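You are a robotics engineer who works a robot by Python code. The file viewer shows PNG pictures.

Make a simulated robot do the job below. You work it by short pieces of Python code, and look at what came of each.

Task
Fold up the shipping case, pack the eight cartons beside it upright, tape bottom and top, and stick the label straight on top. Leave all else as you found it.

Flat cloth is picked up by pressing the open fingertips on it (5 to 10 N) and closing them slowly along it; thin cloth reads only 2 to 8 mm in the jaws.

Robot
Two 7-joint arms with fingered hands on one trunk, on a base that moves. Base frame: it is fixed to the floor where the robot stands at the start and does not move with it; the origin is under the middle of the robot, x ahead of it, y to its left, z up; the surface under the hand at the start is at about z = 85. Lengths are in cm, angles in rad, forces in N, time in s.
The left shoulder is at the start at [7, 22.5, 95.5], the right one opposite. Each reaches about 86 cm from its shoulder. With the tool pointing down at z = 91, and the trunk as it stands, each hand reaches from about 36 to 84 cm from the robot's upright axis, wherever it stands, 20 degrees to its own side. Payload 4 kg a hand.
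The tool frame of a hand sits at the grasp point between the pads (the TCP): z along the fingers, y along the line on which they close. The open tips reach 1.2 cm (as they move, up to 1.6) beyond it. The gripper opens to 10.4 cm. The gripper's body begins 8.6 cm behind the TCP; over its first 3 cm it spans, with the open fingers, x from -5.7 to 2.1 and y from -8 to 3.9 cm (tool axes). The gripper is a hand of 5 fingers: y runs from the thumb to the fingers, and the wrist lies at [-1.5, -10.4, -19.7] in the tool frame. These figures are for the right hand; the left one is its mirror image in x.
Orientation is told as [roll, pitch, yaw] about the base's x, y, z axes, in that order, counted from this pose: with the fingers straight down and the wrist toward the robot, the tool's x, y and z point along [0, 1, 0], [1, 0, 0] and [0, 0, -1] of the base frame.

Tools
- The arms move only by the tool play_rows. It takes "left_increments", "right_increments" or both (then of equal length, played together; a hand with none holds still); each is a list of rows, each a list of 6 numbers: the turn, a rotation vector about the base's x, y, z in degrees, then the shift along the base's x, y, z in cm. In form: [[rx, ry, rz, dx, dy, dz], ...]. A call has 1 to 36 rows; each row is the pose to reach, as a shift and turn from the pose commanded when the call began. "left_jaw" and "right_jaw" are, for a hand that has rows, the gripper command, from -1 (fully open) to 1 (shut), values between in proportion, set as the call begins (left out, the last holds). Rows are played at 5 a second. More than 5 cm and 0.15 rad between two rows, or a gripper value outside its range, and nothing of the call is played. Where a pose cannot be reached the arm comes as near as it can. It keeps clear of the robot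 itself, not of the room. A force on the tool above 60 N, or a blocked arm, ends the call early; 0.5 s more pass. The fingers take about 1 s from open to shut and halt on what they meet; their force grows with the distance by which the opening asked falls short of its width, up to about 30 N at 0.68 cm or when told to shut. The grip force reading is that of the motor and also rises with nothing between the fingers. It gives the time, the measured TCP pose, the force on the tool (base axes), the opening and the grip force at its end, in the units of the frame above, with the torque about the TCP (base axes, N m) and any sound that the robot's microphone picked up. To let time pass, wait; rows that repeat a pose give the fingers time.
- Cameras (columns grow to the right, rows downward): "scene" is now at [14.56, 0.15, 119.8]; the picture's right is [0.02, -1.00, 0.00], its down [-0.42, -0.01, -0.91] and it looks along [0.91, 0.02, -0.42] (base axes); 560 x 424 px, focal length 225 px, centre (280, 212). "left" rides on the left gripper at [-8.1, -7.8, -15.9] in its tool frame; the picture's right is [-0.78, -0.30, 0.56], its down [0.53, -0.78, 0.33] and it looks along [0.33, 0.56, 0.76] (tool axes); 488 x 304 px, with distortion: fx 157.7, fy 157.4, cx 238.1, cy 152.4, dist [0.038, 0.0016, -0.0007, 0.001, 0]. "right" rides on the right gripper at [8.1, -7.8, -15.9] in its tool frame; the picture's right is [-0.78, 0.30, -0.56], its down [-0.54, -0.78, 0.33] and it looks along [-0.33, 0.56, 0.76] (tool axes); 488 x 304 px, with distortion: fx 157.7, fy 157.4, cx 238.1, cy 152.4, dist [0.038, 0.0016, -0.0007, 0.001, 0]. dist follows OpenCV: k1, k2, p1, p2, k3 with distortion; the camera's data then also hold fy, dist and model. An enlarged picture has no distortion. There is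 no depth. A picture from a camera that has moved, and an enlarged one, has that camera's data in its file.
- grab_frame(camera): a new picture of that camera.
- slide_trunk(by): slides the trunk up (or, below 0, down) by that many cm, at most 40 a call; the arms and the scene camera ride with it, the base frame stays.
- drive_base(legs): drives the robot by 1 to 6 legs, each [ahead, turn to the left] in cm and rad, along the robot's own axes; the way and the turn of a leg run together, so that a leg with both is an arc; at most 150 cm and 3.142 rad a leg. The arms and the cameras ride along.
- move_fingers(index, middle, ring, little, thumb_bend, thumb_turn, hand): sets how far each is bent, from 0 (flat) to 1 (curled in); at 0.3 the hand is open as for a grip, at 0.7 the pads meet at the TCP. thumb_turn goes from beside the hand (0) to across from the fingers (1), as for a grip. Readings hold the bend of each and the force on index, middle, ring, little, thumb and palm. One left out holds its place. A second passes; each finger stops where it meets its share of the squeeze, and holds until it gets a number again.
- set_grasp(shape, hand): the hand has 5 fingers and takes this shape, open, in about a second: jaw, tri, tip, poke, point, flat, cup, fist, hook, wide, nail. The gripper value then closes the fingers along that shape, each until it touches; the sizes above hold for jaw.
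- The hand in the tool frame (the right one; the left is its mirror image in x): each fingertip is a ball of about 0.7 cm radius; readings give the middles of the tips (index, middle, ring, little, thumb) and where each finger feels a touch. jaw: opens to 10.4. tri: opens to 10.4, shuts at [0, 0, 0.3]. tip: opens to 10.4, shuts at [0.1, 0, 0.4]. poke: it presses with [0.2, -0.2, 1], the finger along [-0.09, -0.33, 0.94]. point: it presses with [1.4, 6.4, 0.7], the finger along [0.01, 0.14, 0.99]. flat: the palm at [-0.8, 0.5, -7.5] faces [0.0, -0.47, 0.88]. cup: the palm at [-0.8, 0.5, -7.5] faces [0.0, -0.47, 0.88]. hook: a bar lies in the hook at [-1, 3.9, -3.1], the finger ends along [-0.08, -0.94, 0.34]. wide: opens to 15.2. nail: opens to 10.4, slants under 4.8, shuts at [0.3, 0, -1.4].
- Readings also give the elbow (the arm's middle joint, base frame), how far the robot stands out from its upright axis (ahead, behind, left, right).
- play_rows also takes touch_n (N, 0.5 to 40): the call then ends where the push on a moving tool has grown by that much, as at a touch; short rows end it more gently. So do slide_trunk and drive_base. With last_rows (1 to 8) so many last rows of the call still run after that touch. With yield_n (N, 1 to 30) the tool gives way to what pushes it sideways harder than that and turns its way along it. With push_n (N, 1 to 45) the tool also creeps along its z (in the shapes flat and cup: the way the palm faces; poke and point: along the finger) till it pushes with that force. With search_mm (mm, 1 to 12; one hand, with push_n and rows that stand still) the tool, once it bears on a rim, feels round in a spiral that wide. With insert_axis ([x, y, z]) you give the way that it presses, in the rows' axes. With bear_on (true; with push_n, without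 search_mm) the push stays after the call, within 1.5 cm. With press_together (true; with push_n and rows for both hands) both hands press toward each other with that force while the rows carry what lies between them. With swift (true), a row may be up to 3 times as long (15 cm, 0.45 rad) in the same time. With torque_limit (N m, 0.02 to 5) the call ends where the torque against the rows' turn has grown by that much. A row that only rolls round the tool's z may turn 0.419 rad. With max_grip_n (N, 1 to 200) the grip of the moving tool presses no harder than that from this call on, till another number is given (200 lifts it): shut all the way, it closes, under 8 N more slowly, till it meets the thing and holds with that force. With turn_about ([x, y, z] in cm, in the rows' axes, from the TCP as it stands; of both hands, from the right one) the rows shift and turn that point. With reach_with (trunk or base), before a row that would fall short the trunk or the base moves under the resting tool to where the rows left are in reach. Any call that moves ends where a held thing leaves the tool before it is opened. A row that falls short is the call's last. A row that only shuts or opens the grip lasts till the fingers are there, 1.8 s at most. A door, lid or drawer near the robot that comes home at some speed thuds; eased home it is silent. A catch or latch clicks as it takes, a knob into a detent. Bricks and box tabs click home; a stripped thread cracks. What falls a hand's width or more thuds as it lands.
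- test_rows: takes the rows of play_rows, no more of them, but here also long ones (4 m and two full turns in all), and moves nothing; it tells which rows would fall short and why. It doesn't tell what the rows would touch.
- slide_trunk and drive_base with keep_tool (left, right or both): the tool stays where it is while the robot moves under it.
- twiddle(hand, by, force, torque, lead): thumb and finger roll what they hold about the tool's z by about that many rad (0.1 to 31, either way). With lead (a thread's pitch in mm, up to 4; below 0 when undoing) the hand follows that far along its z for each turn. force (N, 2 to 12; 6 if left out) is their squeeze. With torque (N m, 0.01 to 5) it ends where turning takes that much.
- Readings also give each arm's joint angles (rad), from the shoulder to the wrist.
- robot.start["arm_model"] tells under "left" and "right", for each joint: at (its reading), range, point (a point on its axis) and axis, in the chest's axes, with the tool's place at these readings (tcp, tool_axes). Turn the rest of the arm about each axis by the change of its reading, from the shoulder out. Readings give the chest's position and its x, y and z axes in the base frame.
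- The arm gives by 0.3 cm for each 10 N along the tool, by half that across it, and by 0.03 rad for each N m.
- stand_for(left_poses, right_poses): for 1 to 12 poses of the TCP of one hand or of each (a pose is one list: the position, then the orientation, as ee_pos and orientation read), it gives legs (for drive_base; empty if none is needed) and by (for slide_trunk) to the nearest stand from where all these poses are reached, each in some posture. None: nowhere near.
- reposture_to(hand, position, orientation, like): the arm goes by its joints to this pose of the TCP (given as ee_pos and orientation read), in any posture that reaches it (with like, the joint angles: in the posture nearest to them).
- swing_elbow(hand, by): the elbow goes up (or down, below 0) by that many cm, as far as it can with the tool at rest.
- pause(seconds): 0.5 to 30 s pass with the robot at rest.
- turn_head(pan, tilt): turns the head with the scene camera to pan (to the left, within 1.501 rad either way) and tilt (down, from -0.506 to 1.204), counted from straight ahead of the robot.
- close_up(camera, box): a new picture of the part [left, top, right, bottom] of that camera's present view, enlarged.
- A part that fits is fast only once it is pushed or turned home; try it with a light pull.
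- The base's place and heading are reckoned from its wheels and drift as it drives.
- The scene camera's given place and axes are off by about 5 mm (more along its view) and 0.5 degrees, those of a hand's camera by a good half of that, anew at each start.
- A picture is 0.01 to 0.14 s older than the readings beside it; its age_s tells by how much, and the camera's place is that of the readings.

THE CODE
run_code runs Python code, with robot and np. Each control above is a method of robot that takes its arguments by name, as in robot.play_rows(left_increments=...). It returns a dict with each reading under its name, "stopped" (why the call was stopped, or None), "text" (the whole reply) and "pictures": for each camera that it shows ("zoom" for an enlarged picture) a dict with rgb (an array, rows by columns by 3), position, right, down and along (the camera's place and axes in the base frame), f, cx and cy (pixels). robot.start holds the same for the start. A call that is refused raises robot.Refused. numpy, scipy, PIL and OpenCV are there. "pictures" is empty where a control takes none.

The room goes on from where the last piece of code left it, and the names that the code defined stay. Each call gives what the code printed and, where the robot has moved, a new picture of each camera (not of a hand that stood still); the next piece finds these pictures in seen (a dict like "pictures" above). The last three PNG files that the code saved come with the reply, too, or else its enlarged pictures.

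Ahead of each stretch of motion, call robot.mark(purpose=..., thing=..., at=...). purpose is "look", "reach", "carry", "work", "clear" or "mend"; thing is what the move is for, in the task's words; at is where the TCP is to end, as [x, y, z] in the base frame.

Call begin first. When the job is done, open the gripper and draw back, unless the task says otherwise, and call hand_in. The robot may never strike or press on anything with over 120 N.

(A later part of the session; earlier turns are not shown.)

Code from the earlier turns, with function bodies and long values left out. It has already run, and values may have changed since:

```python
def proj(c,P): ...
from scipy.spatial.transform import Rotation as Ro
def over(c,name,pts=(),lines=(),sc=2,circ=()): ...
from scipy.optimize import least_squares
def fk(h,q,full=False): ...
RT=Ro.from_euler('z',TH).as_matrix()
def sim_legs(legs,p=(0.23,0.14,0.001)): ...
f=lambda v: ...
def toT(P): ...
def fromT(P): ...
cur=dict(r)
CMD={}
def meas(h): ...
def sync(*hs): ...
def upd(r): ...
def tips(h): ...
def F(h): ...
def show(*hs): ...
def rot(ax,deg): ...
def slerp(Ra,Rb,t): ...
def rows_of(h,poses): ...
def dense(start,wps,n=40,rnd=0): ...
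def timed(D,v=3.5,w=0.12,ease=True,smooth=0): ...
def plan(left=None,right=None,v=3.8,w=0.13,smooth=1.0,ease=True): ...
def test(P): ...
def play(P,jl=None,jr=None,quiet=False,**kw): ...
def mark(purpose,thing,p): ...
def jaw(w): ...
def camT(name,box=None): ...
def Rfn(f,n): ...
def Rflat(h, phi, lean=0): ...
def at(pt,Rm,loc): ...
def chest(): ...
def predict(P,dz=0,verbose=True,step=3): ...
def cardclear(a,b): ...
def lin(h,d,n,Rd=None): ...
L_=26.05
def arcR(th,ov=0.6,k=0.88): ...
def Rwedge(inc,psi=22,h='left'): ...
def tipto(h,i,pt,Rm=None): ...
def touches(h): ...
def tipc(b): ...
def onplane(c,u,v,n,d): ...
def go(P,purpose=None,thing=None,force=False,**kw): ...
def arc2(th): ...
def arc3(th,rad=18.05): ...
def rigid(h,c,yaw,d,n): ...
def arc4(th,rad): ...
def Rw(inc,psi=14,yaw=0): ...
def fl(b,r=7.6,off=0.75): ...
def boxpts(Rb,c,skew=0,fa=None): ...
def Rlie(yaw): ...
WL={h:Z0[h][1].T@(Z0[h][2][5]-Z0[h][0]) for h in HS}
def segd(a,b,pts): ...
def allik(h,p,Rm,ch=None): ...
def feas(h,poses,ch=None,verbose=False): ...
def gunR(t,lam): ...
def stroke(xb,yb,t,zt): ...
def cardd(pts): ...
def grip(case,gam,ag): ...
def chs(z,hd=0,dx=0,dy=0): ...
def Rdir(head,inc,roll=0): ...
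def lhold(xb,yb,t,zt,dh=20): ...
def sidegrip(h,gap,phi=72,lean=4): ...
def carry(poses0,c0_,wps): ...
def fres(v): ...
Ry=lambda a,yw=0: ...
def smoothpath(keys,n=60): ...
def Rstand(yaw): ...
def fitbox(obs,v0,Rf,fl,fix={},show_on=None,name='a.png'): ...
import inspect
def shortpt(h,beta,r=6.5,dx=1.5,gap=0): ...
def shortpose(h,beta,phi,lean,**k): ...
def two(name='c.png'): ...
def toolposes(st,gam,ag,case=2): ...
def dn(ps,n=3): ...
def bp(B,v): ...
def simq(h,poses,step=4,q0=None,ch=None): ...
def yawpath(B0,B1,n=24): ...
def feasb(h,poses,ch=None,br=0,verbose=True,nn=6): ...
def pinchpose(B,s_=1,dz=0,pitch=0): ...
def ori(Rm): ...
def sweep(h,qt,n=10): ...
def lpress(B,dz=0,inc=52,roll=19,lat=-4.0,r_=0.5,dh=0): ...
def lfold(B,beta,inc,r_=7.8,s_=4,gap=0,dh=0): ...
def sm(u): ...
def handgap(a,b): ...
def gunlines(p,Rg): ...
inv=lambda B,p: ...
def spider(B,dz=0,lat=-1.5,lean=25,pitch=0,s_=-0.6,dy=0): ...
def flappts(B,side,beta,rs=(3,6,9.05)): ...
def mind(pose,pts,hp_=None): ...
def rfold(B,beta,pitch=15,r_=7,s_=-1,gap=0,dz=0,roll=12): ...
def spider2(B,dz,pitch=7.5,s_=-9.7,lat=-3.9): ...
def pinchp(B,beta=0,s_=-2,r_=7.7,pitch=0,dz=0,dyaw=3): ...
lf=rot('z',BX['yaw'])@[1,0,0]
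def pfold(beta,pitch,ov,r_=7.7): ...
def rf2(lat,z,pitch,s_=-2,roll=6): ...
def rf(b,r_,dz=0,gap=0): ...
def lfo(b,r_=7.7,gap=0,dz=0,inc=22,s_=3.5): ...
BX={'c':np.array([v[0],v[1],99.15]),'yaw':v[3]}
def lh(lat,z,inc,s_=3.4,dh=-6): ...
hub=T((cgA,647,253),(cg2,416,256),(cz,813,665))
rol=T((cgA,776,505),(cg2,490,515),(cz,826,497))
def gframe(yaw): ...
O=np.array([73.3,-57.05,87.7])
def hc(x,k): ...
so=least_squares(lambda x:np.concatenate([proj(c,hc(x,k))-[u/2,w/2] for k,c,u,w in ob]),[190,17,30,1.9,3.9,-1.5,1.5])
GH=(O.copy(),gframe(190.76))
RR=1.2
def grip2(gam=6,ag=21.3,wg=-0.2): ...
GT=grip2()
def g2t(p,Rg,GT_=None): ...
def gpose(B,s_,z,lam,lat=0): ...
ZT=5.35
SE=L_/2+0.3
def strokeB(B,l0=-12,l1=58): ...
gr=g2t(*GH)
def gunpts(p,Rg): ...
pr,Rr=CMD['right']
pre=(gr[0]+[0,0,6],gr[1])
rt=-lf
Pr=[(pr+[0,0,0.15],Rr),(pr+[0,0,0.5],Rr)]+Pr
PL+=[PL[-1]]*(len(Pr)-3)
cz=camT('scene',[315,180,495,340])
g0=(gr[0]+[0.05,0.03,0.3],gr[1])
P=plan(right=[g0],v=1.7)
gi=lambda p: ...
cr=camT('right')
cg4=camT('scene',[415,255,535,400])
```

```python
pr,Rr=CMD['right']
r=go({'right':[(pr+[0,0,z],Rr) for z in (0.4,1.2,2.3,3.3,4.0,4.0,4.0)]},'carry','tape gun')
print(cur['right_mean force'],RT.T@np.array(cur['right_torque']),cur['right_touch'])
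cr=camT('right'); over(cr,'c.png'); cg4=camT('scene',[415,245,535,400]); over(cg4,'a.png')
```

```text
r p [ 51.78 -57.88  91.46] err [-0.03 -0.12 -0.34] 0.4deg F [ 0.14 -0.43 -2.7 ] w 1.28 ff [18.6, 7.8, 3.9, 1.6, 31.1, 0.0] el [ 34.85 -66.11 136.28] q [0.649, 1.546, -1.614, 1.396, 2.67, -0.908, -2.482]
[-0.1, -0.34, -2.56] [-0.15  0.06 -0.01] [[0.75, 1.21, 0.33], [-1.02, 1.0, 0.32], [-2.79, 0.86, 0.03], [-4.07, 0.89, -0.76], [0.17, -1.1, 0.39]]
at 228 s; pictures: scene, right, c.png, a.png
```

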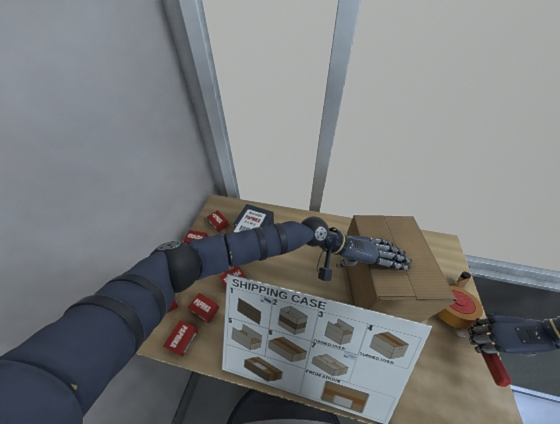

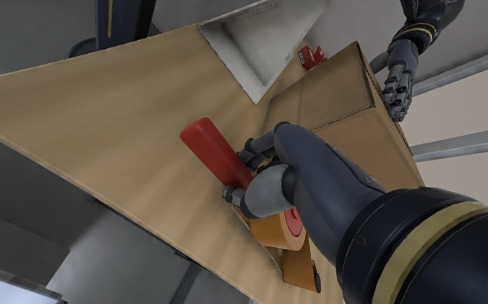

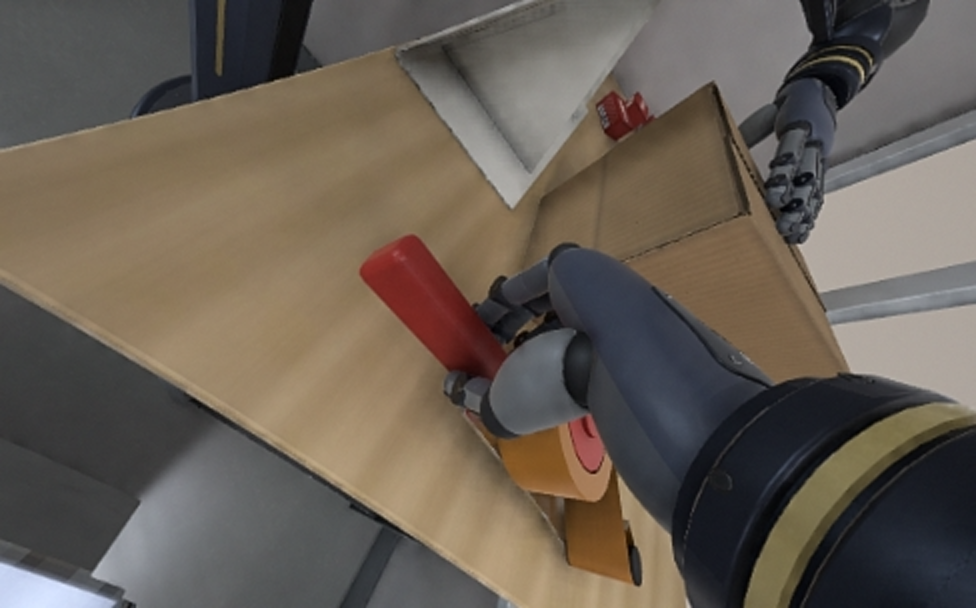

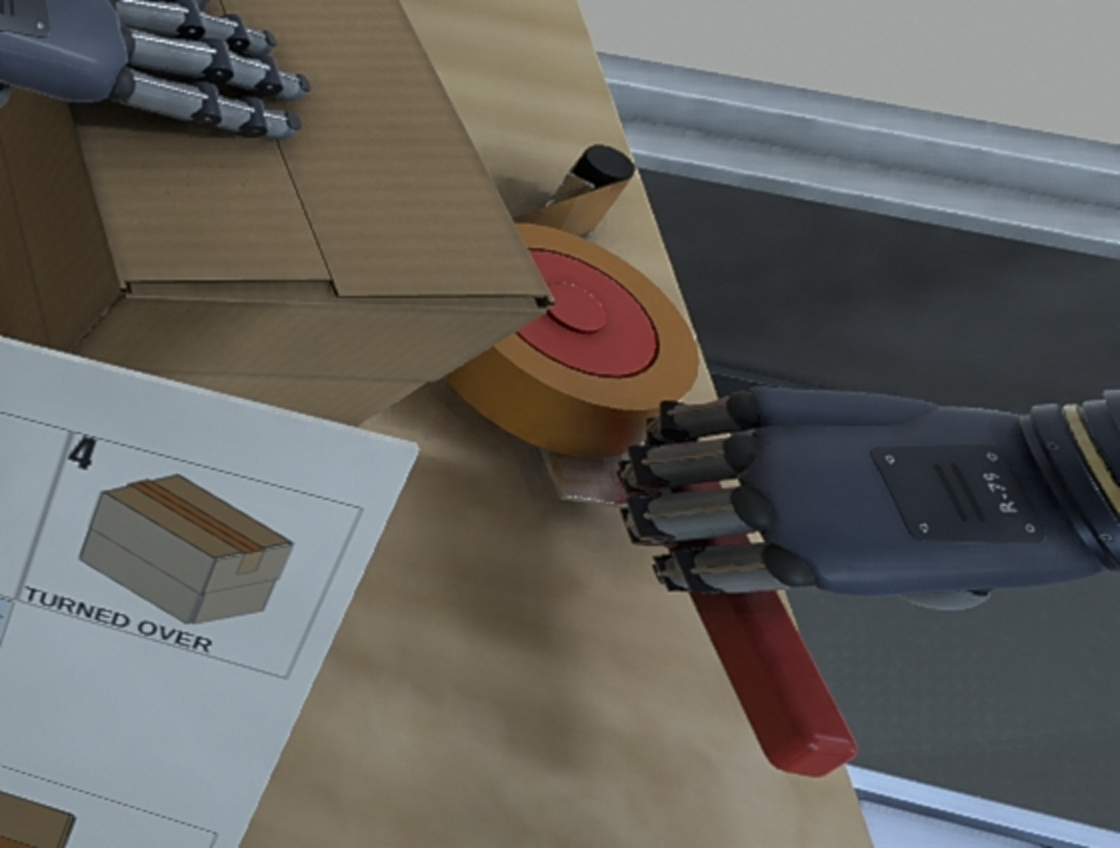

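```python
def allik2(h,p,Rm,ch=None):
    o,d=allik_raw(h,p,Rm,ch); return o,d
src=inspect.getsource(allik).replace('def allik(','def allik_raw(').replace("cl=np.minimum(cl,El[:,2]-98)","cl=np.minimum(cl,np.maximum(El[:,2]-93-(5 if h=='left' else 0),np.maximum(30-6.5-El[:,0],-65.7-6.5-El[:,1]))); cl=np.minimum(cl,np.linalg.norm((El-c)[:,:2],axis=1)-21)")
exec(src); allik_old=allik; allik=allik_raw
def pgrip(rho=28,ag=22.0,gam=0):
    # hand rolled about the handle by rho (28: palm flat on the handle's top)
    r_=np.radians(rho); z=np.array([0,np.sin(r_),-np.cos(r_)]); y=np.array([0,np.cos(r_),np.sin(r_)])
    Rt_=np.array([-np.cross(y,z),y,z]).T
    Rt_=Rt_@rot('x',28).T@rot('z',gam)@rot('x',28) if gam else Rt_
    return np.array([ag,3.3,0.2])-Rt_@np.array([-1.5,0.8,-4.6]),Rt_
PG=pgrip(); print(PG, PG[0]+PG[1]@WL['right'])
def strokeB(B,l0=-4,l1=52,zt=ZT):
    e=SE+RR
    return [gpose(B,*k) for k in [(-e-1.0,zt-4.5,l0),(-e,zt,l0),(-SE,zt+RR,0),(0,zt+RR,12),(SE-4,zt+RR,28),(SE,zt+RR,40),(e,zt,l1),(e,zt-4.6,l1),(e,zt-4.6,35)]]
ps=dn([g2t(*x,PG) for x in strokeB(BX)],2); print(np.array([p+Rm@WL['right'] for p,Rm in ps[::2]]))
cc0=chest()[0]*[1,1,0]
def stance(z,hd,dx=0,dy=0): return (cc0+[dx,dy,z],rot('z',hd))
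lps=[lh(1.25,5,10.5),lh(-5,5,10.5)]
for dx in (0,-8):
  for hd in (13.4,0):
    print(dx,hd,[(z,feasb('right',ps,stance(z,hd,dx),0,False),feasb('left',lps,stance(z,hd,dx),0,False)[0]) for z in (138.7,130,122,114)])
```

```text
(array([23.5 ,  4.75, -4.24]), array([[ 1.  ,  0.  ,  0.  ],
       [-0.  ,  0.88,  0.47],
       [-0.  ,  0.47, -0.88]])) [ 22.01 -13.73   8.27]
[[ 72.39 -40.51 122.91]
 [ 71.42 -40.75 127.41]
 [ 68.73 -41.42 127.71]
 [ 51.66 -45.71 124.37]
 [ 38.3  -49.06 118.68]
 [ 32.28 -50.57 113.73]
 [ 30.02 -51.14 107.23]
 [ 30.02 -51.14 102.63]
 [ 31.89 -50.67 110.05]]
0 13.4 [(138.7, (1.3, 49.6), 6.2), (130, (-99, 47.6), 6.4), (122, (-99, 47.0), 5.3), (114, (-99, 48.0), 4.5)]
0 0 [(138.7, (3.6, 54.2), 7.9), (130, (3.3, 52.3), 8.0), (122, (-99, 51.8), 7.3), (114, (-99, 52.6), 5.7)]
-8 13.4 [(138.7, (2.7, 57.2), 3.6), (130, (2.5, 55.4), 3.7), (122, (-99, 55.0), 2.7), (114, (-99, 55.7), 2.9)]
-8 0 [(138.7, (4.4, 61.8), 5.6), (130, (4.4, 60.2), 5.0), (122, (6.2, 59.8), 4.2), (114, (-99, 60.4), 3.0)]
at 228 s; pictures: none, as the robot has not moved
```

```python
for st_ in (stance(138.7,13.4),stance(138.7,0),stance(138.7,0,-5)):
    print(feasb('right',ps,st_,0,True,nn=9))
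print('top')
BT_={'c':np.array([67.1,-33.3,99.15-8.85]),'yaw':104}
pt_=dn([g2t(*x,PG) for x in strokeB(BT_)],2)
for dx in (0,-5,-9):
  for hd in (13.4,0):
    print(dx,hd,[(z,feasb('right',pt_,stance(z,hd,dx),0,False),feasb('left',[(p-[0,0,8.85],Rm) for p,Rm in lps],stance(z,hd,dx),0,False)[0]) for z in (138.7,130,122)])
print('pick',[feasb('right',[g2t(*GH,PG)],st_,0,True,nn=1) for st_ in (stance(138.7,13.4),stance(138.7,0,-5),stance(132,0,-5))])
```

```text
br 0 sw -50 [ 0.47  0.64 -0.2   1.5   1.47 -0.48  0.86] [ 43.65 -49.8  115.66]
  br 0 sw -55 [ 0.48  0.62 -0.1   1.6   1.29 -0.6   1.04] [ 43.99 -49.31 115.6 ]
  br 0 sw -55 [ 0.39  0.63 -0.04  1.72  1.3  -0.57  1.03] [ 41.93 -50.22 114.7 ]
  br 0 sw -70 [-0.13  0.28  0.5   2.23  1.52 -0.78  0.65] [ 25.72 -44.6  107.31]
  br 0 sw -50 [-0.65  0.09  0.71  2.37  2.4  -0.86 -0.22] [  8.71 -42.71 111.68]
  br 0 sw -40 [-0.77 -0.09  0.77  2.28  2.67 -1.24 -0.53] [  3.99 -37.76 114.09]
  br 0 sw -35 [-0.77 -0.15  0.75  2.08  2.8  -1.56 -0.74] [  3.82 -35.91 114.04]
  br 0 sw -35 [-0.72 -0.14  0.72  1.92  2.75 -1.67 -0.8 ] [  5.06 -35.82 112.98]
  br 0 sw -35 [-0.8  -0.06  0.7   2.17  2.63 -1.25 -0.6 ] [  3.6  -38.66 114.58]
(1.3, 49.6)
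  br 0 sw -50 [ 0.76  0.43 -0.54  1.26  1.61 -0.45  0.7 ] [ 43.01 -49.26 117.89]
  br 0 sw -55 [ 0.76  0.42 -0.44  1.37  1.37 -0.55  0.93] [ 43.07 -49.1  117.85]
  br 0 sw -60 [ 0.66  0.4  -0.32  1.5   1.32 -0.58  0.91] [ 41.04 -48.8  115.71]
  br 0 sw -75 [ 0.1   0.26  0.15  2.1   1.41 -0.77  0.66] [ 25.77 -45.18 107.21]
  br 0 sw -65 [-0.41  0.18  0.41  2.31  2.15 -0.83 -0.07] [  9.6  -43.23 108.32]
  br 0 sw -55 [-0.62  0.09  0.49  2.26  2.54 -1.11 -0.49] [  3.1  -40.27 111.  ]
  br 0 sw -55 [-0.62 -0.03  0.53  2.08  2.66 -1.47 -0.68] [  2.84 -36.57 110.91]
  br 0 sw -55 [-0.59 -0.03  0.51  1.92  2.64 -1.58 -0.76] [  3.77 -36.43 110.33]
  br 0 sw -55 [-0.62  0.05  0.48  2.16  2.46 -1.17 -0.5 ] [  3.05 -39.15 110.9 ]
(3.6, 54.2)
  br 0 sw -50 [ 0.93  0.34 -0.6   0.94  1.89 -0.48  0.39] [ 41.95 -46.46 121.2 ]
  br 0 sw -50 [ 0.94  0.39 -0.58  1.08  1.67 -0.5   0.67] [ 41.73 -47.94 121.79]
  br 0 sw -60 [ 0.81  0.36 -0.38  1.24  1.5  -0.57  0.71] [ 39.63 -47.24 118.54]
  br 0 sw -75 [ 0.23  0.27  0.09  1.93  1.44 -0.74  0.62] [ 25.07 -45.57 108.32]
  br 0 sw -70 [-0.24  0.21  0.34  2.2   2.07 -0.8  -0.01] [  9.95 -44.   107.04]
  br 0 sw -60 [-0.48  0.18  0.41  2.18  2.52 -1.   -0.5 ] [  2.47 -43.13 109.17]
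  br 0 sw -65 [-0.49  0.02  0.48  2.02  2.61 -1.38 -0.67] [  1.93 -37.97 108.71]
  br 0 sw -60 [-0.49  0.07  0.41  1.86  2.66 -1.46 -0.81] [  1.84 -39.66 108.88]
  br 0 sw -60 [-0.49  0.15  0.39  2.08  2.46 -1.06 -0.51] [  2.05 -42.08 109.14]
(4.0, 58.9)
top
0 13.4 [(138.7, (3.2, 53.1), 2.8), (130, (1.4, 49.6), 3.4), (122, (-99, 47.7), 3.0)]
0 0 [(138.7, (4.0, 57.3), 5.0), (130, (3.6, 54.2), 4.8), (122, (3.2, 52.4), 4.6)]
-5 13.4 [(138.7, (4.2, 57.5), -0.4), (130, (2.1, 54.4), 1.2), (122, (1.7, 52.6), 1.1)]
-5 0 [(138.7, (4.4, 61.9), 3.3), (130, (3.9, 59.0), 3.4), (122, (4.4, 57.3), 2.8)]
-9 13.4 [(138.7, (5.0, 61.1), -99), (130, (3.2, 58.2), -1.8), (122, (2.6, 56.5), -1.2)]
-9 0 [(138.7, (-99, 65.6), 1.4), (130, (4.3, 62.8), 2.1), (122, (4.9, 61.3), 1.4)]
pick [(-99, 65.3), (-99, 69.0), (-99, 65.1)]
at 228 s; pictures: none, as the robot has not moved
```

```python
HUB=np.array([10.64,5.89,0.])
def rgrip(th=295,wg=-0.9):
    t=np.radians(th); y=-np.array([np.cos(t),np.sin(t),0]); z=np.array([0,0,-1.])
    Rt_=np.array([-np.cross(y,z),y,z]).T
    return HUB+[0,0,wg]-Rt_@np.array([-0.6,0,0]),Rt_
for th in (270,295):
    RG=rgrip(th); print(th,RG[0]+RG[1]@WL['right'])
    for nm,B in (('bottom',BX),('top',BT_)):
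        ps=dn([g2t(*x,RG) for x in strokeB(B,l0=0)],2); dzl=B['c'][2]-99.15
        for hd,dx in ((13.4,0),(22,0),(13.4,3)):
            print(nm,hd,dx,[(z,feasb('right',ps,stance(z,hd,dx),0,False),feasb('left',[(p+[0,0,dzl],Rm) for p,Rm in lps],stance(z,hd,dx),0,False)[0]) for z in (138.7,130,122)])
    print('pick',feasb('right',[g2t(*GH,RG)],stance(138.7,13.4),0,True,nn=1))
```

```text
270 [ 9.75 -4.56 18.82]
bottom 13.4 0 [(138.7, (-99, 65.2), 6.2), (130, (5.6, 61.8), 6.4), (122, (3.1, 59.7), 5.3)]
bottom 22 0 [(138.7, (4.8, 63.2), 3.8), (130, (5.5, 59.7), 4.4), (122, (2.5, 57.5), 4.0)]
bottom 13.4 3 [(138.7, (5.2, 62.6), 7.4), (130, (6.3, 59.1), 7.2), (122, (2.8, 56.9), 6.6)]
top 13.4 0 [(138.7, (-99, 69.6), 2.8), (130, (-99, 65.3), 3.4), (122, (2.9, 62.1), 3.0)]
top 22 0 [(138.7, (-99, 67.7), -0.9), (130, (2.5, 63.3), 0.1), (122, (2.5, 60.0), 1.0)]
top 13.4 3 [(138.7, (-99, 67.2), 4.0), (130, (3.7, 62.7), 4.3), (122, (3.7, 59.4), 4.0)]
  br 0 sw -35 [ 0.12  0.77  0.07  0.99  1.37 -1.6  -2.04] [ 35.9  -55.58 115.58]
pick (8.0, 58.2)
295 [14.24 -3.96 18.82]
bottom 13.4 0 [(138.7, (-99, 63.8), 6.2), (130, (8.0, 61.0), 6.4), (122, (6.1, 59.5), 5.3)]
bottom 22 0 [(138.7, (7.9, 61.8), 3.8), (130, (8.0, 58.9), 4.4), (122, (5.0, 57.2), 4.0)]
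bottom 13.4 3 [(138.7, (8.0, 61.2), 7.4), (130, (8.0, 58.2), 7.2), (122, (5.8, 56.6), 6.6)]
top 13.4 0 [(138.7, (-99, 67.7), 2.8), (130, (-99, 63.9), 3.4), (122, (4.4, 61.2), 3.0)]
top 22 0 [(138.7, (-99, 65.7), -0.9), (130, (5.0, 61.8), 0.1), (122, (4.0, 59.1), 1.0)]
top 13.4 3 [(138.7, (-99, 65.2), 4.0), (130, (6.3, 61.2), 4.3), (122, (5.1, 58.4), 4.0)]
  br 0 sw -55 [ 0.    0.56  0.48  1.18  1.13 -1.57 -1.73] [ 31.79 -51.55 111.2 ]
pick (8.0, 55.4)
at 228 s; pictures: none, as the robot has not moved
```

```python
pr,Rr=CMD['right']; sh=np.array([0.2,-0.9,0])
us=(0.15,0.45,0.75,0.93,1.0)
P={'right':[(pr+(g0[0]+sh-pr)*u,rot('z',4*u)@Rr) for u in us]}
r=go(P,'mend','tape gun')
pr,Rr=CMD['right']
r=play({'right':[(pr,Rr),(pr,Rr),(pr+[0,0,0.5],Rr),(pr+[0.3,0,2.5],Rr),(pr+[1.2,0.2,5.5],Rr),(pr+[3,0.5,8.5],rot('z',4)@Rr),(pr+[5.5,1,11],rot('z',9)@Rr),(pr+[8,1.5,12.5],rot('z',15)@Rr),(pr+[9.5,2,13],rot('z',20)@Rr)]},jr=jaw(7))
cr=camT('right'); over(cr,'c.png'); cg4=camT('scene',[415,245,535,400]); over(cg4,'a.png')
```

```text
r p [ 52.2  -58.72  87.44] err [ 0.19 -0.07 -0.36] 0.8deg F [-1.14 -2.15  3.  ] w 1.28 ff [17.0, 9.4, 2.6, 0.8, 31.0, 0.0] el [ 37.16 -64.63 132.64] q [0.593, 1.41, -1.62, 1.203, 2.717, -0.963, -2.615]
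r p [ 61.49 -56.8  100.33] err [-0.02 -0.15 -0.47] 0.3deg F [-0.42  0.57 -0.1 ] w 6.9 ff [0.0, 0.0, 0.0, 0.1, 0.0, 0.0] el [ 39.42 -63.99 133.75] q [0.888, 1.388, -1.361, 1.19, 2.224, -1.452, -2.386]
at 234 s; pictures: scene, right, c.png, a.png
```

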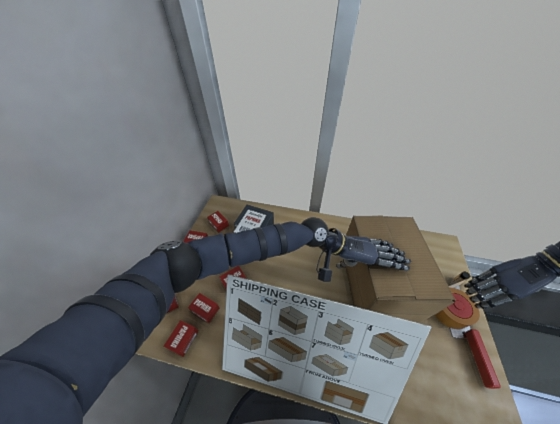

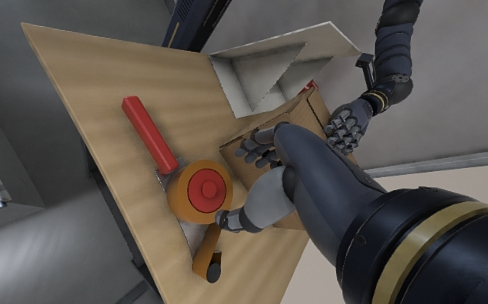

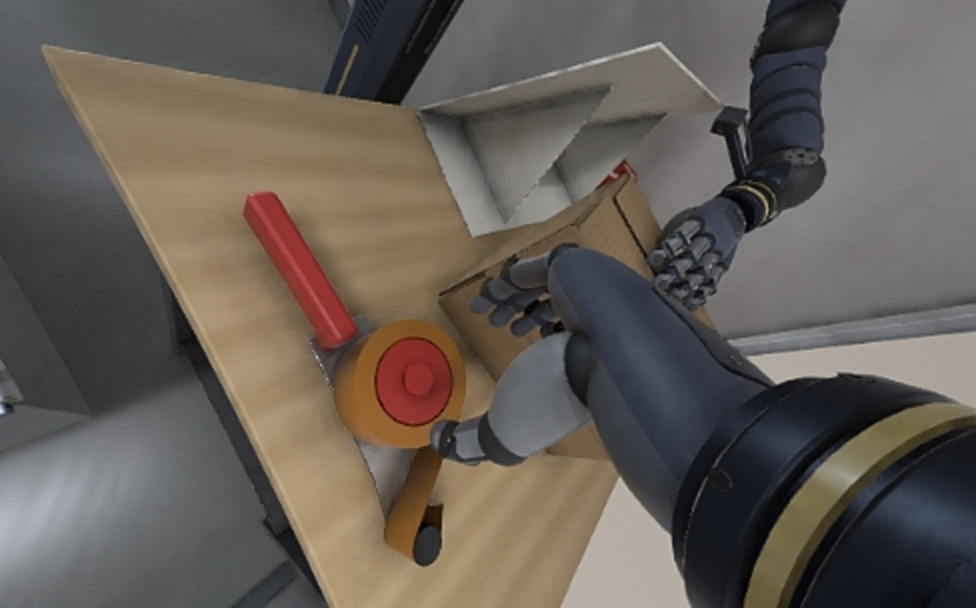

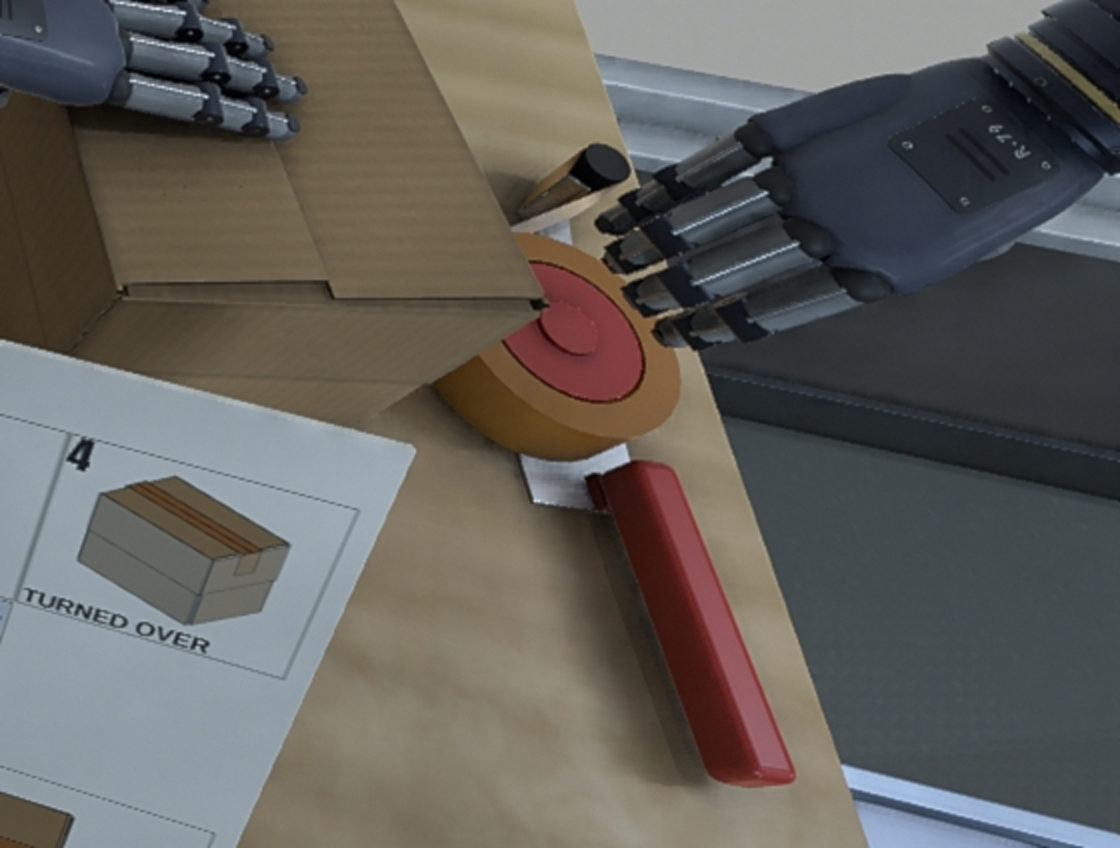

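```python
GP={'rt':(0,0,2.33),'rb':(0,0,-2.35),'hub':(10.64,5.89,3.06),'bt':(1.2,2.57,2.44),'bb':(1.2,2.57,-2.35),'p1':(18.14,1.81,-2.45),'p2':(18.14,7.39,-2.5),'he':(29.5,3.3,1.6),'hs':(16.7,3.3,1.6)}
def fitgun(obs,G0,flat=False):
    def mk(x):
        if flat: return G0[0]+[x[0],x[1],0],rot('z',x[2])@G0[1]
        return G0[0]+x[:3],Ro.from_rotvec(np.radians(x[3:])).as_matrix()@G0[1]
    f=lambda x:np.concatenate([proj(c,mk(x)[0]+mk(x)[1]@np.array(GP[k] if isinstance(k,str) else k))-[u/2,w/2] for k,c,u,w in obs])
    so_=least_squares(f,np.zeros(3 if flat else 6)); print('gunfit',so_.x,'res',np.abs(so_.fun).max().round(1)); return mk(so_.x)
def gunlines(p,Rg):
    Ls=[]
    def circ(a,b,r_,w,n=20):
        pts=[np.array([a+r_*np.cos(k),b+r_*np.sin(k),w]) for k in np.linspace(0,2*np.pi,n+1)]; return list(zip(pts[:-1],pts[1:]))
    Ls+=circ(0,0,1.2,2.33,10)+circ(0,0,1.2,-2.35,10)+circ(10.64,5.89,5.4,2.4)
    for w in (-1.25,1.65):
        q=[(16.7,2.2,w),(29.5,2.2,w),(29.5,4.4,w),(16.7,4.4,w)]; Ls+=[(q[i],q[(i+1)%4]) for i in range(4)]
    Ls+=[((1.2,2.57,-2.35),(1.2,2.57,2.44)),((18.14,1.81,-2.45),(18.14,7.39,-2.5))]
    return [(p+Rg@np.array(a,float),p+Rg@np.array(b,float)) for a,b in Ls]
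G1=fitgun([('rt',cr,427,546),('hub',cr,418,378),('he',cr,262,195),('rt',cg4,603,167),('hub',cg4,571,328),('p2',cg4,532,504),('he',cg4,772,777)],GH,flat=True); print(G1[0]+G1[1]@HUB)
RG=rgrip(302,wg=-0.7); gr=g2t(*G1,RG); print(gr[0],inv(BX,gr[0]+gr[1]@[0.6,8.3,-2]),inv(BX,gr[0]+gr[1]@[-4,8,-3]),CMD['right'][0], np.degrees(Ro.from_matrix(gr[1]@CMD['right'][1].T).as_rotvec()))
```

```text
gunfit [ 0.31 -3.02 -5.22] res 1.1
[ 62.45 -55.23  87.7 ]
[ 61.91 -54.96  87.  ] [  5.38  13.05 -10.15] [ 2.08 16.26 -9.15] [ 61.51 -56.65 100.8 ] [ -0.46   6.28 -61.16]
at 234 s; pictures: none, as the robot has not moved
```

```python
hv=(gr[0]+[0,0,12.3],gr[1])
r=go(plan(right=[hv],w=0.14),'reach','tape gun',jr=-1.0,quiet=True)
upd(robot.set_grasp(shape='wide',hand='right'))
r=upd(robot.slide_trunk(by=-8,keep_tool='left')); CMD['right']=(hv[0]-[0,0,8],hv[1]); show(); print(chest()[0],cur['right_fingertips'])
cr=camT('right'); over(cr,'c.png',lines=gunlines(*G1))
```

```text
l p [ 61.93 -26.14  99.09] err [ 0.22 -0.2   0.83] 2.0deg F [-0.44 -0.24  9.1 ] w 16.03 ff [2.4, 6.5, 0.7, 0.0, 0.0, 0.0] el [ 44.73  16.54 116.56] q [1.127, 0.063, -1.504, 1.367, 1.646, -0.621, -0.639]
r p [ 61.91 -54.99  90.98] err [ 0.01 -0.02 -0.32] 0.3deg F [-0.35  0.36 -0.2 ] w 15.19 ff [0.0, 0.0, 0.0, 0.0, 0.0, 0.0] el [ 34.49 -65.96 129.88] q [0.782, 1.592, -1.466, 1.506, 2.529, -0.707, -1.627]
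[ 13.74 -13.95 130.62] [[0.59, 8.19, -1.38], [-1.15, 8.31, -1.49], [-2.76, 8.33, -1.71], [-4.61, 7.86, -3.76], [-0.01, -8.26, -1.5]]
at 239 s; pictures: scene, right, c.png
```

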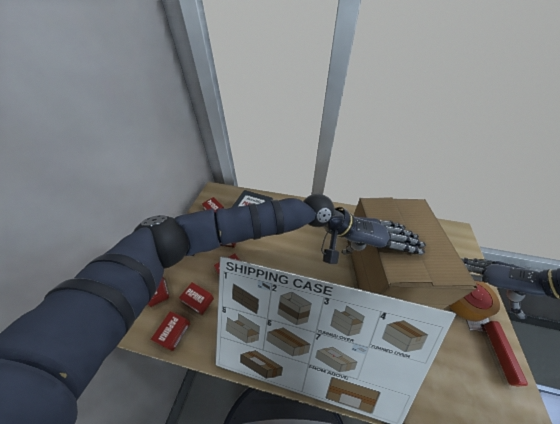

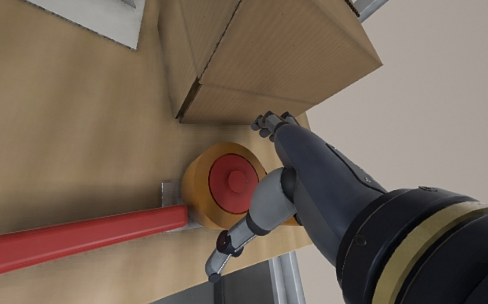

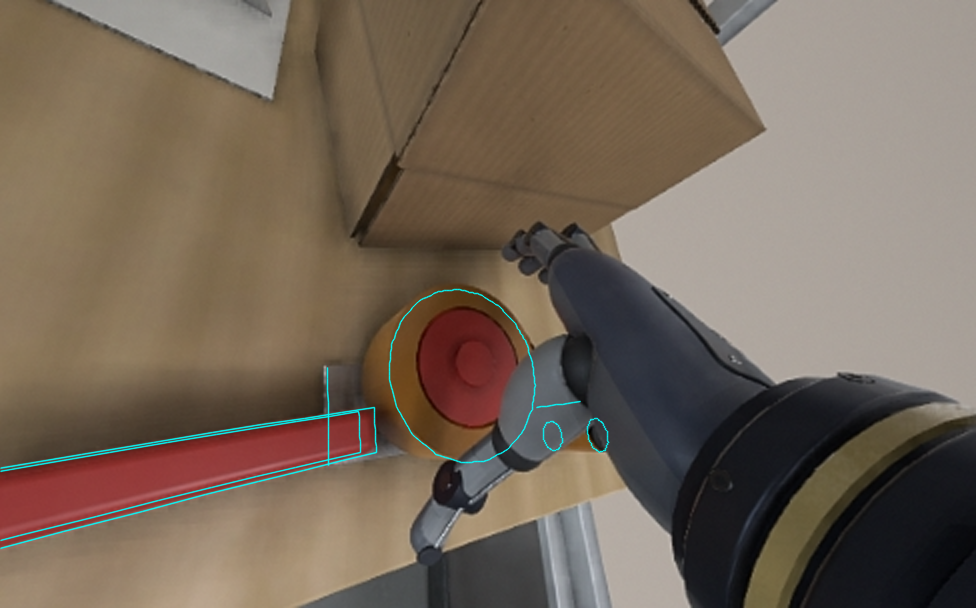

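```python
g1=(gr[0]+[0,0,0.3],gr[1])
r=go(plan(right=[g1],v=1.5),'reach','tape gun',jr=1-2*13.2/15.2,quiet=True)
r=play({'right':[g1]},jr=1.0); print(cur['right_touch'],cur['right_fingertips'],cur['right_grip_force'])
r=go({'right':[(g1[0]+[0,0,z],g1[1]) for z in (0.4,1.2,2.3,3.0,3.0,3.0)]},'carry','tape gun')
print(cur['right_mean force'],meas('right')[1].T@RT.T@np.array(cur['right_torque']))
cr=camT('right'); Gx=(G1[0]+meas('right')[0]-gr[0],G1[1]); over(cr,'c.png',lines=gunlines(*Gx)); cg4=camT('scene',[425,245,555,400]); over(cg4,'a.png',lines=gunlines(*Gx))
```

```text
r p [ 61.92 -55.14  86.99] err [ 0.01 -0.18 -0.31] 0.2deg F [-0.63 -0.81  4.1 ] w 12.63 ff [0.1, 1.2, 0.1, 0.0, 3.5, 0.0] el [ 36.08 -65.55 128.01] q [0.73, 1.511, -1.494, 1.417, 2.618, -0.67, -1.742]
[None, [-0.97, 5.68, 0.27], None, None, [-0.17, -5.03, -3.55]] [[0.55, 7.3, -0.6], [-1.12, 6.34, 0.31], [-2.77, 6.51, -0.28], [-4.33, 5.67, -1.88], [0.03, -7.34, -0.57]] 5.0
STOP stopped in row 5 (right hand): the held thing left the tool; the commanded pose is now the measured one
r p [ 61.95 -55.09  89.06] err [0. 0. 0.] 0.0deg F [ 0.4  -0.67  2.3 ] w 11.21 ff [1.7, 3.8, 0.1, 0.0, 6.4, 0.0] el [ 34.95 -66.27 128.98] q [0.745, 1.555, -1.468, 1.468, 2.571, -0.686, -1.681]
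  >> stopped in row 5 (right hand): the held thing left the tool; the commanded pose is now the measured one
[0.33, -1.07, 3.11] [0.   0.01 0.03]
at 243 s; pictures: scene, right, left, c.png, a.png
```

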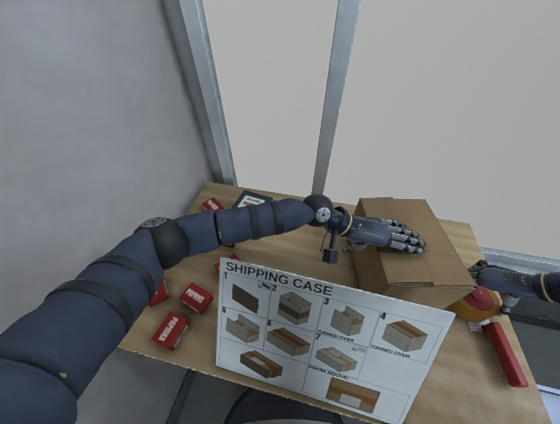

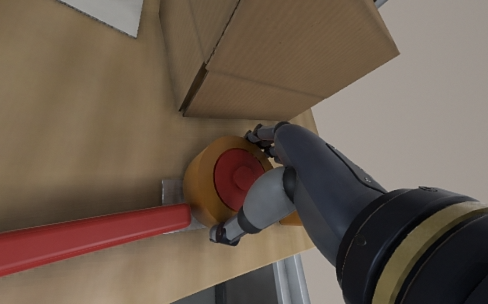

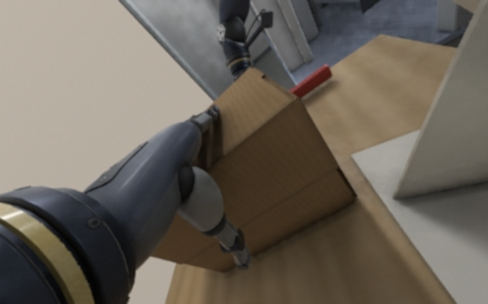

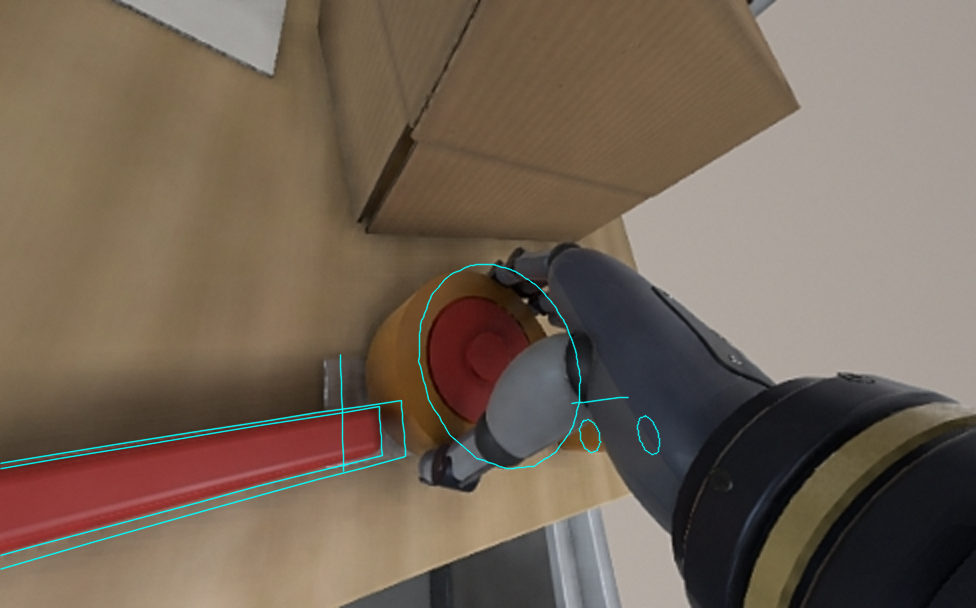

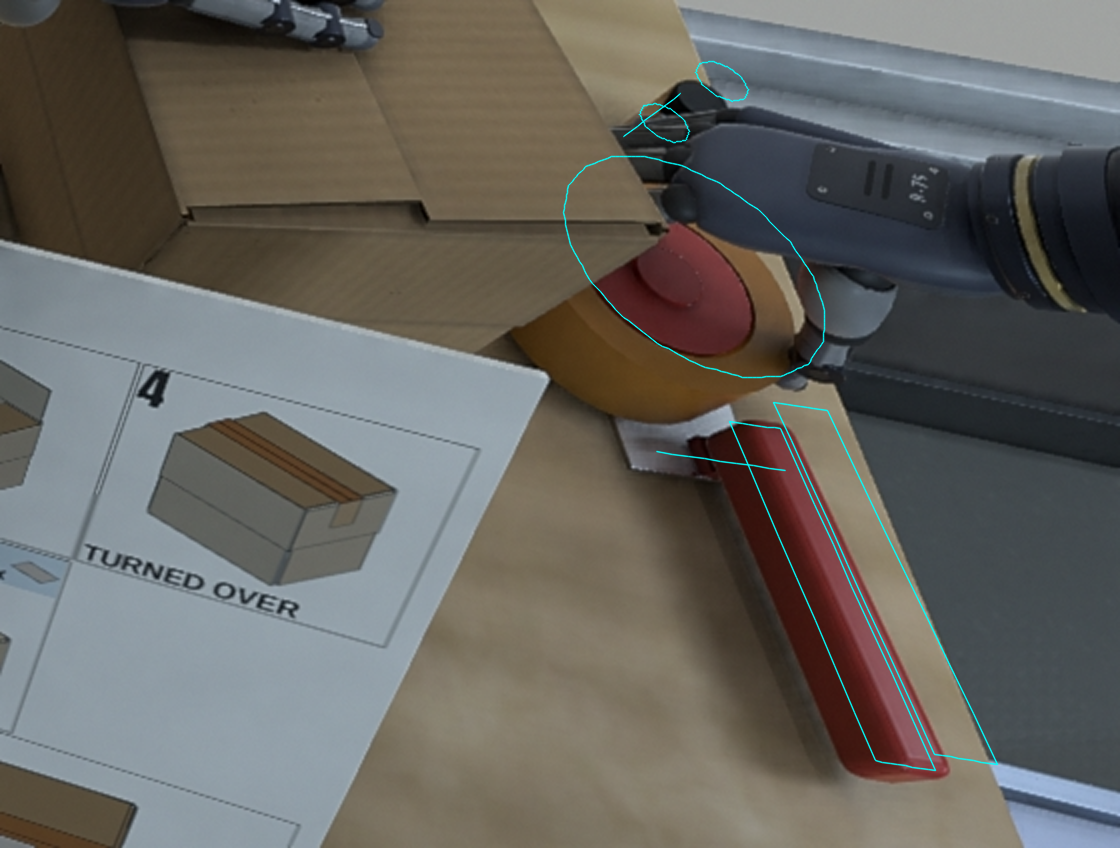

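```python
print(cur['right_touch'],cur['right_fingertips'],cur['right_grip_force'],cur['right_bend'],meas('right')[0])
G2=fitgun([('hub',cr,491,356),('p2',cr,325,360),('rt',cg4,700,97),('hub',cg4,668,277),('p2',cg4,630,469),('he',cg4,924,768)],G1,flat=True); p,Rm=meas('right'); print('hub in tool',Rm.T@(G2[0]+G2[1]@(HUB+[0,0,2.4])-p))
cq=camT('right',[190,110,330,260]); over(cq,'b.png')
```

```text
[[0.68, 5.29, -1.38], [-1.05, 5.4, 0.38], None, None, [0.15, -5.21, -0.63]] [[0.65, 5.99, 0.06], [-1.16, 5.85, 0.36], [-2.63, 5.71, -0.05], [-4.26, 5.55, -1.77], [-0.02, -5.84, 0.11]] 12.6 [0.31, 0.3, 0.32, 0.32, 0.38, 0.97] [ 61.95 -55.09  89.06]
gunfit [-0.17 -0.04  0.15] res 2.7
hub in tool [-0.37 -0.05 -1.04]
at 243 s; pictures: b.png
```

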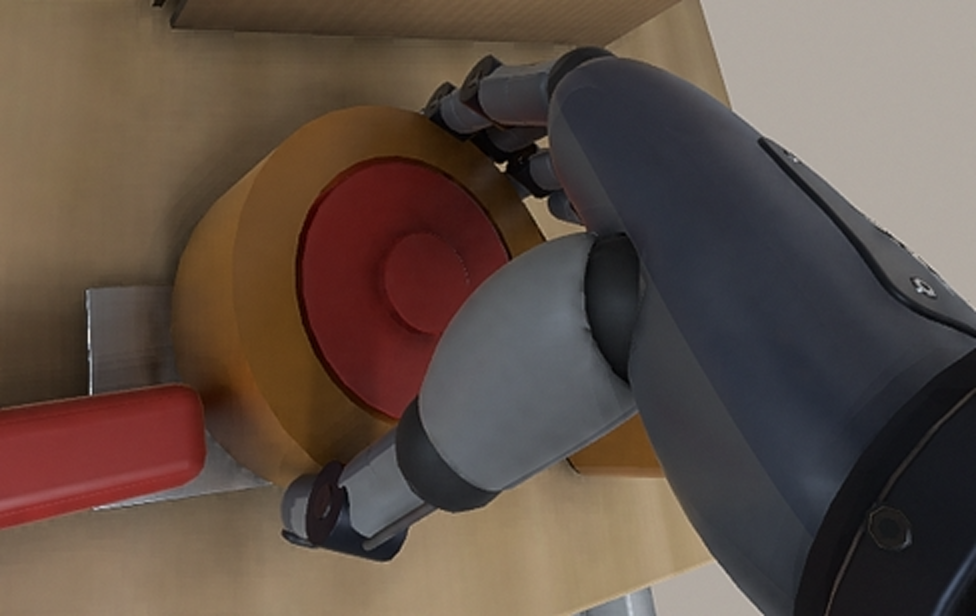

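```python
sync('right'); g1=CMD['right']
r=play({'right':[g1]},jr=1.0); print(cur['right_touch'],cur['right_fingertips'],cur['right_grip_force'])
if cur['right_grip_force']>14:
    r=go({'right':[(g1[0]+[0,0,z],g1[1]) for z in (0.4,1.2,2.3,3.0,3.0,3.0)]},'carry','tape gun')
    print(cur['right_mean force'],meas('right')[1].T@RT.T@np.array(cur['right_torque']),cur['right_touch'],cur['right_grip_force'])
cr=camT('right'); Gx=(G2[0]+meas('right')[0]-g1[0],G2[1]); over(cr,'c.png',lines=gunlines(*Gx)); cg4=camT('scene',[425,245,555,400]); over(cg4,'a.png',lines=gunlines(*Gx))
```

```text
r p [ 61.95 -55.09  89.08] err [0.   0.   0.02] 0.0deg F [ 0.88 -0.84  2.8 ] w 11.01 ff [6.6, 7.6, 0.1, 0.0, 14.7, 0.0] el [ 35.1  -65.84 128.93] q [0.745, 1.555, -1.468, 1.468, 2.569, -0.686, -1.679]
[[0.69, 5.28, -1.51], [-1.01, 5.38, 0.28], None, None, [0.09, -5.18, -0.82]] [[0.61, 5.91, 0.09], [-1.14, 5.92, 0.27], [-2.74, 5.51, 0.05], [-4.24, 5.38, -1.8], [-0.02, -5.84, 0.11]] 19.7
r p [ 62.11 -55.04  91.79] err [ 0.16  0.06 -0.27] 0.1deg F [-0.01 -0.71 -4.2 ] w 10.02 ff [15.9, 14.2, 4.9, 0.1, 34.3, 0.1] el [ 34.12 -66.02 130.64] q [0.766, 1.613, -1.431, 1.525, 2.515, -0.719, -1.604]
[0.0, 0.14, -3.87] [-0.04  0.01  0.01] [[0.7, 5.59, -1.22], [-1.1, 5.55, 0.41], [-2.59, 5.0, 0.05], None, [0.13, -4.96, -1.11]] 30.0
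at 246 s; pictures: scene, right, c.png, a.png
```

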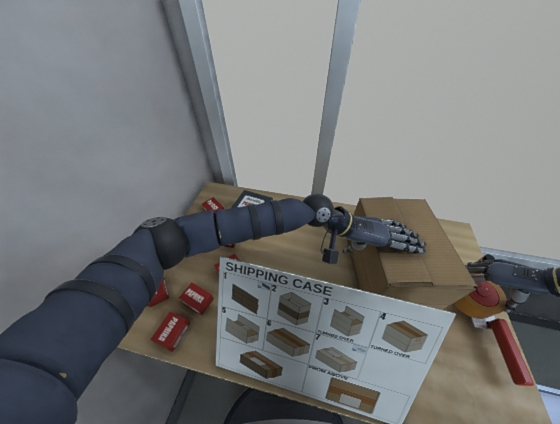

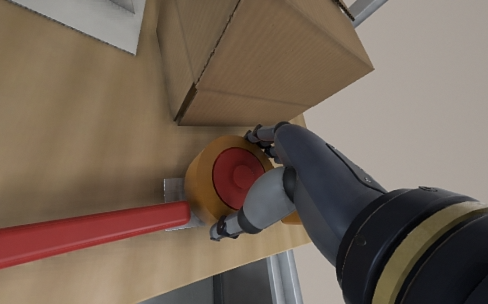

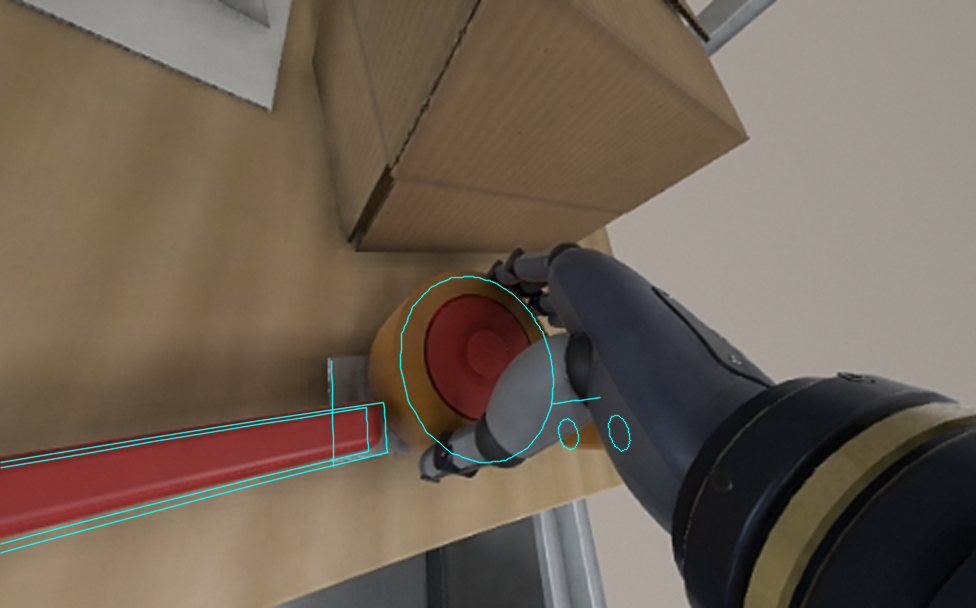

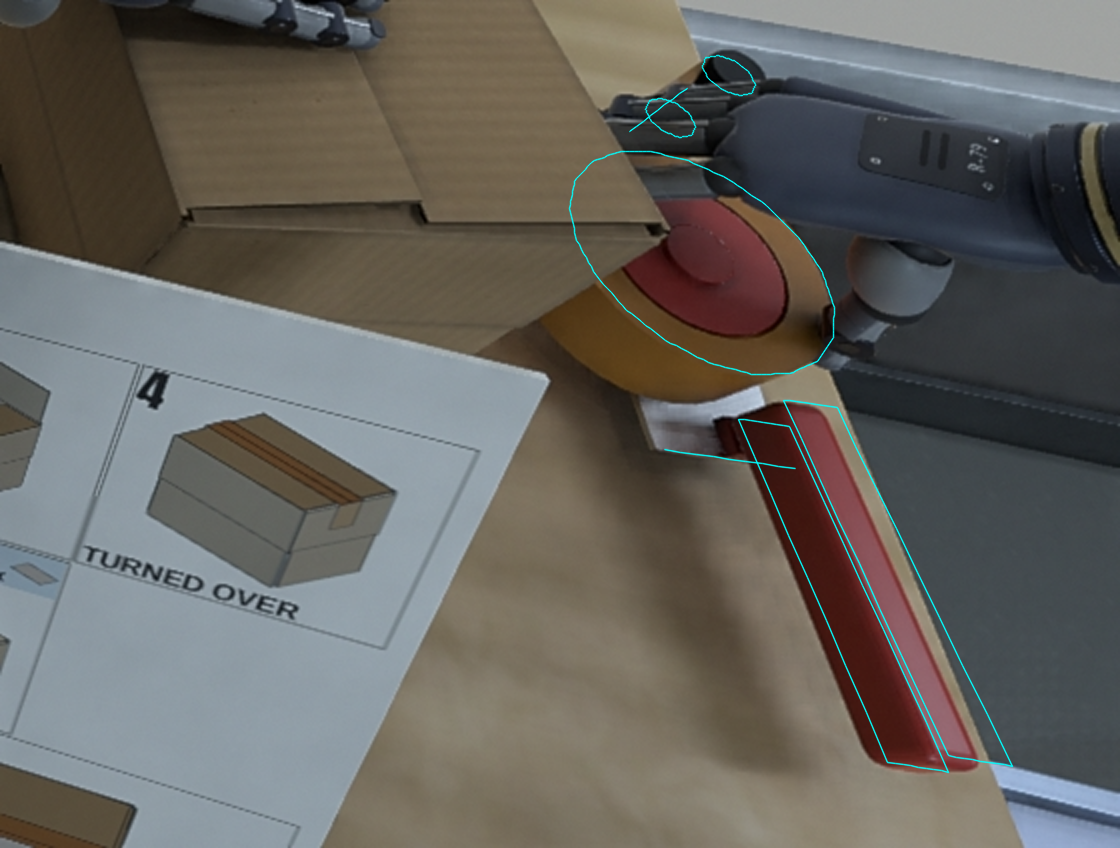

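```python
p,Rm=meas('right'); RG=(Gx[1].T@(p-Gx[0])+[0,0,0.1],Gx[1].T@Rm)
def t2g(p,Rm,GT_=None):
    pg,Rt_=GT_ or RG; Rg=Rm@Rt_.T; return (p-Rg@pg,Rg)
def boxdist(pts,B=None,zt=None):
    B=B or BX; q=np.array([inv(B,x) for x in pts]); d=np.c_[np.abs(q[:,0])-13.35,np.abs(q[:,1])-9.35,q[:,2]-5.4]
    return np.linalg.norm(np.maximum(d,0),axis=1)+np.minimum(d.max(1),0)
hv=g2t(*gpose(BX,-16.0,ZT+4.0,3),RG); print(hv[0])
p0,R0_=CMD['right']
keys=[p0,p0+[0.5,-0.8,7],p0+[5,-1,15.5],p0+[13,5,24],hv[0]+[-3,-10,1],hv[0]]
Kp=smoothpath(keys,60); D=[(k,slerp(R0_,hv[1],sm(np.clip((i-5)/48,0,1)))) for i,k in enumerate(Kp)]
P=timed({'right':D},v=3.6,w=0.135); print(len(P['right']),test(P)); _=predict(P,step=4)
print([(boxdist(gunpts(*t2g(*x))).min().round(1),(gunpts(*t2g(*x))[:,2].min()-85).round(1),gunpts(*t2g(*x))[:,0].max().round(0)) for x in P['right'][::2]])
```

```text
[ 88.37 -29.47 119.74]
20 every row is in reach
r 3 e0.0 el [ 33.48 -66.32 131.5 ] wr [ 62.67 -68.75 121.13] card 20.9 [ 0.86  1.64 -1.23  1.4   2.45 -1.12 -1.18]
r 7 e0.0 el [ 39.53 -64.1  127.73] wr [ 69.21 -72.61 124.28] card 19.2 [ 1.01  1.41 -1.09  0.98  2.43 -1.52 -0.67]
r 11 e0.0 el [ 44.91 -60.8  126.34] wr [ 74.44 -70.39 125.29] card 17.1 [ 1.16  1.21 -1.07  0.76  2.48 -1.6  -0.12]
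r 15 e0.0 el [ 50.43 -55.66 125.81] wr [ 80.74 -62.48 125.4 ] card 14.4 [ 1.27  0.99 -1.09  0.64  2.52 -1.43  0.37]
r 19 e0.0 el [ 52.5  -52.54 124.22] wr [ 83.52 -50.98 123.54] card 12.3 [ 1.24  0.87 -1.11  0.8   2.52 -1.14  0.56]
[(np.float64(5.8), np.float64(4.8), np.float64(73.0)), (np.float64(6.2), np.float64(9.6), np.float64(74.0)), (np.float64(6.2), np.float64(11.4), np.float64(75.0)), (np.float64(6.9), np.float64(12.8), np.float64(75.0)), (np.float64(8.2), np.float64(14.7), np.float64(75.0)), (np.float64(8.5), np.float64(17.1), np.float64(78.0)), (np.float64(8.1), np.float64(19.6), np.float64(82.0)), (np.float64(4.0), np.float64(22.5), np.float64(87.0)), (np.float64(4.7), np.float64(24.3), np.float64(91.0)), (np.float64(4.9), np.float64(23.9), np.float64(94.0))]
at 246 s; pictures: scene
```

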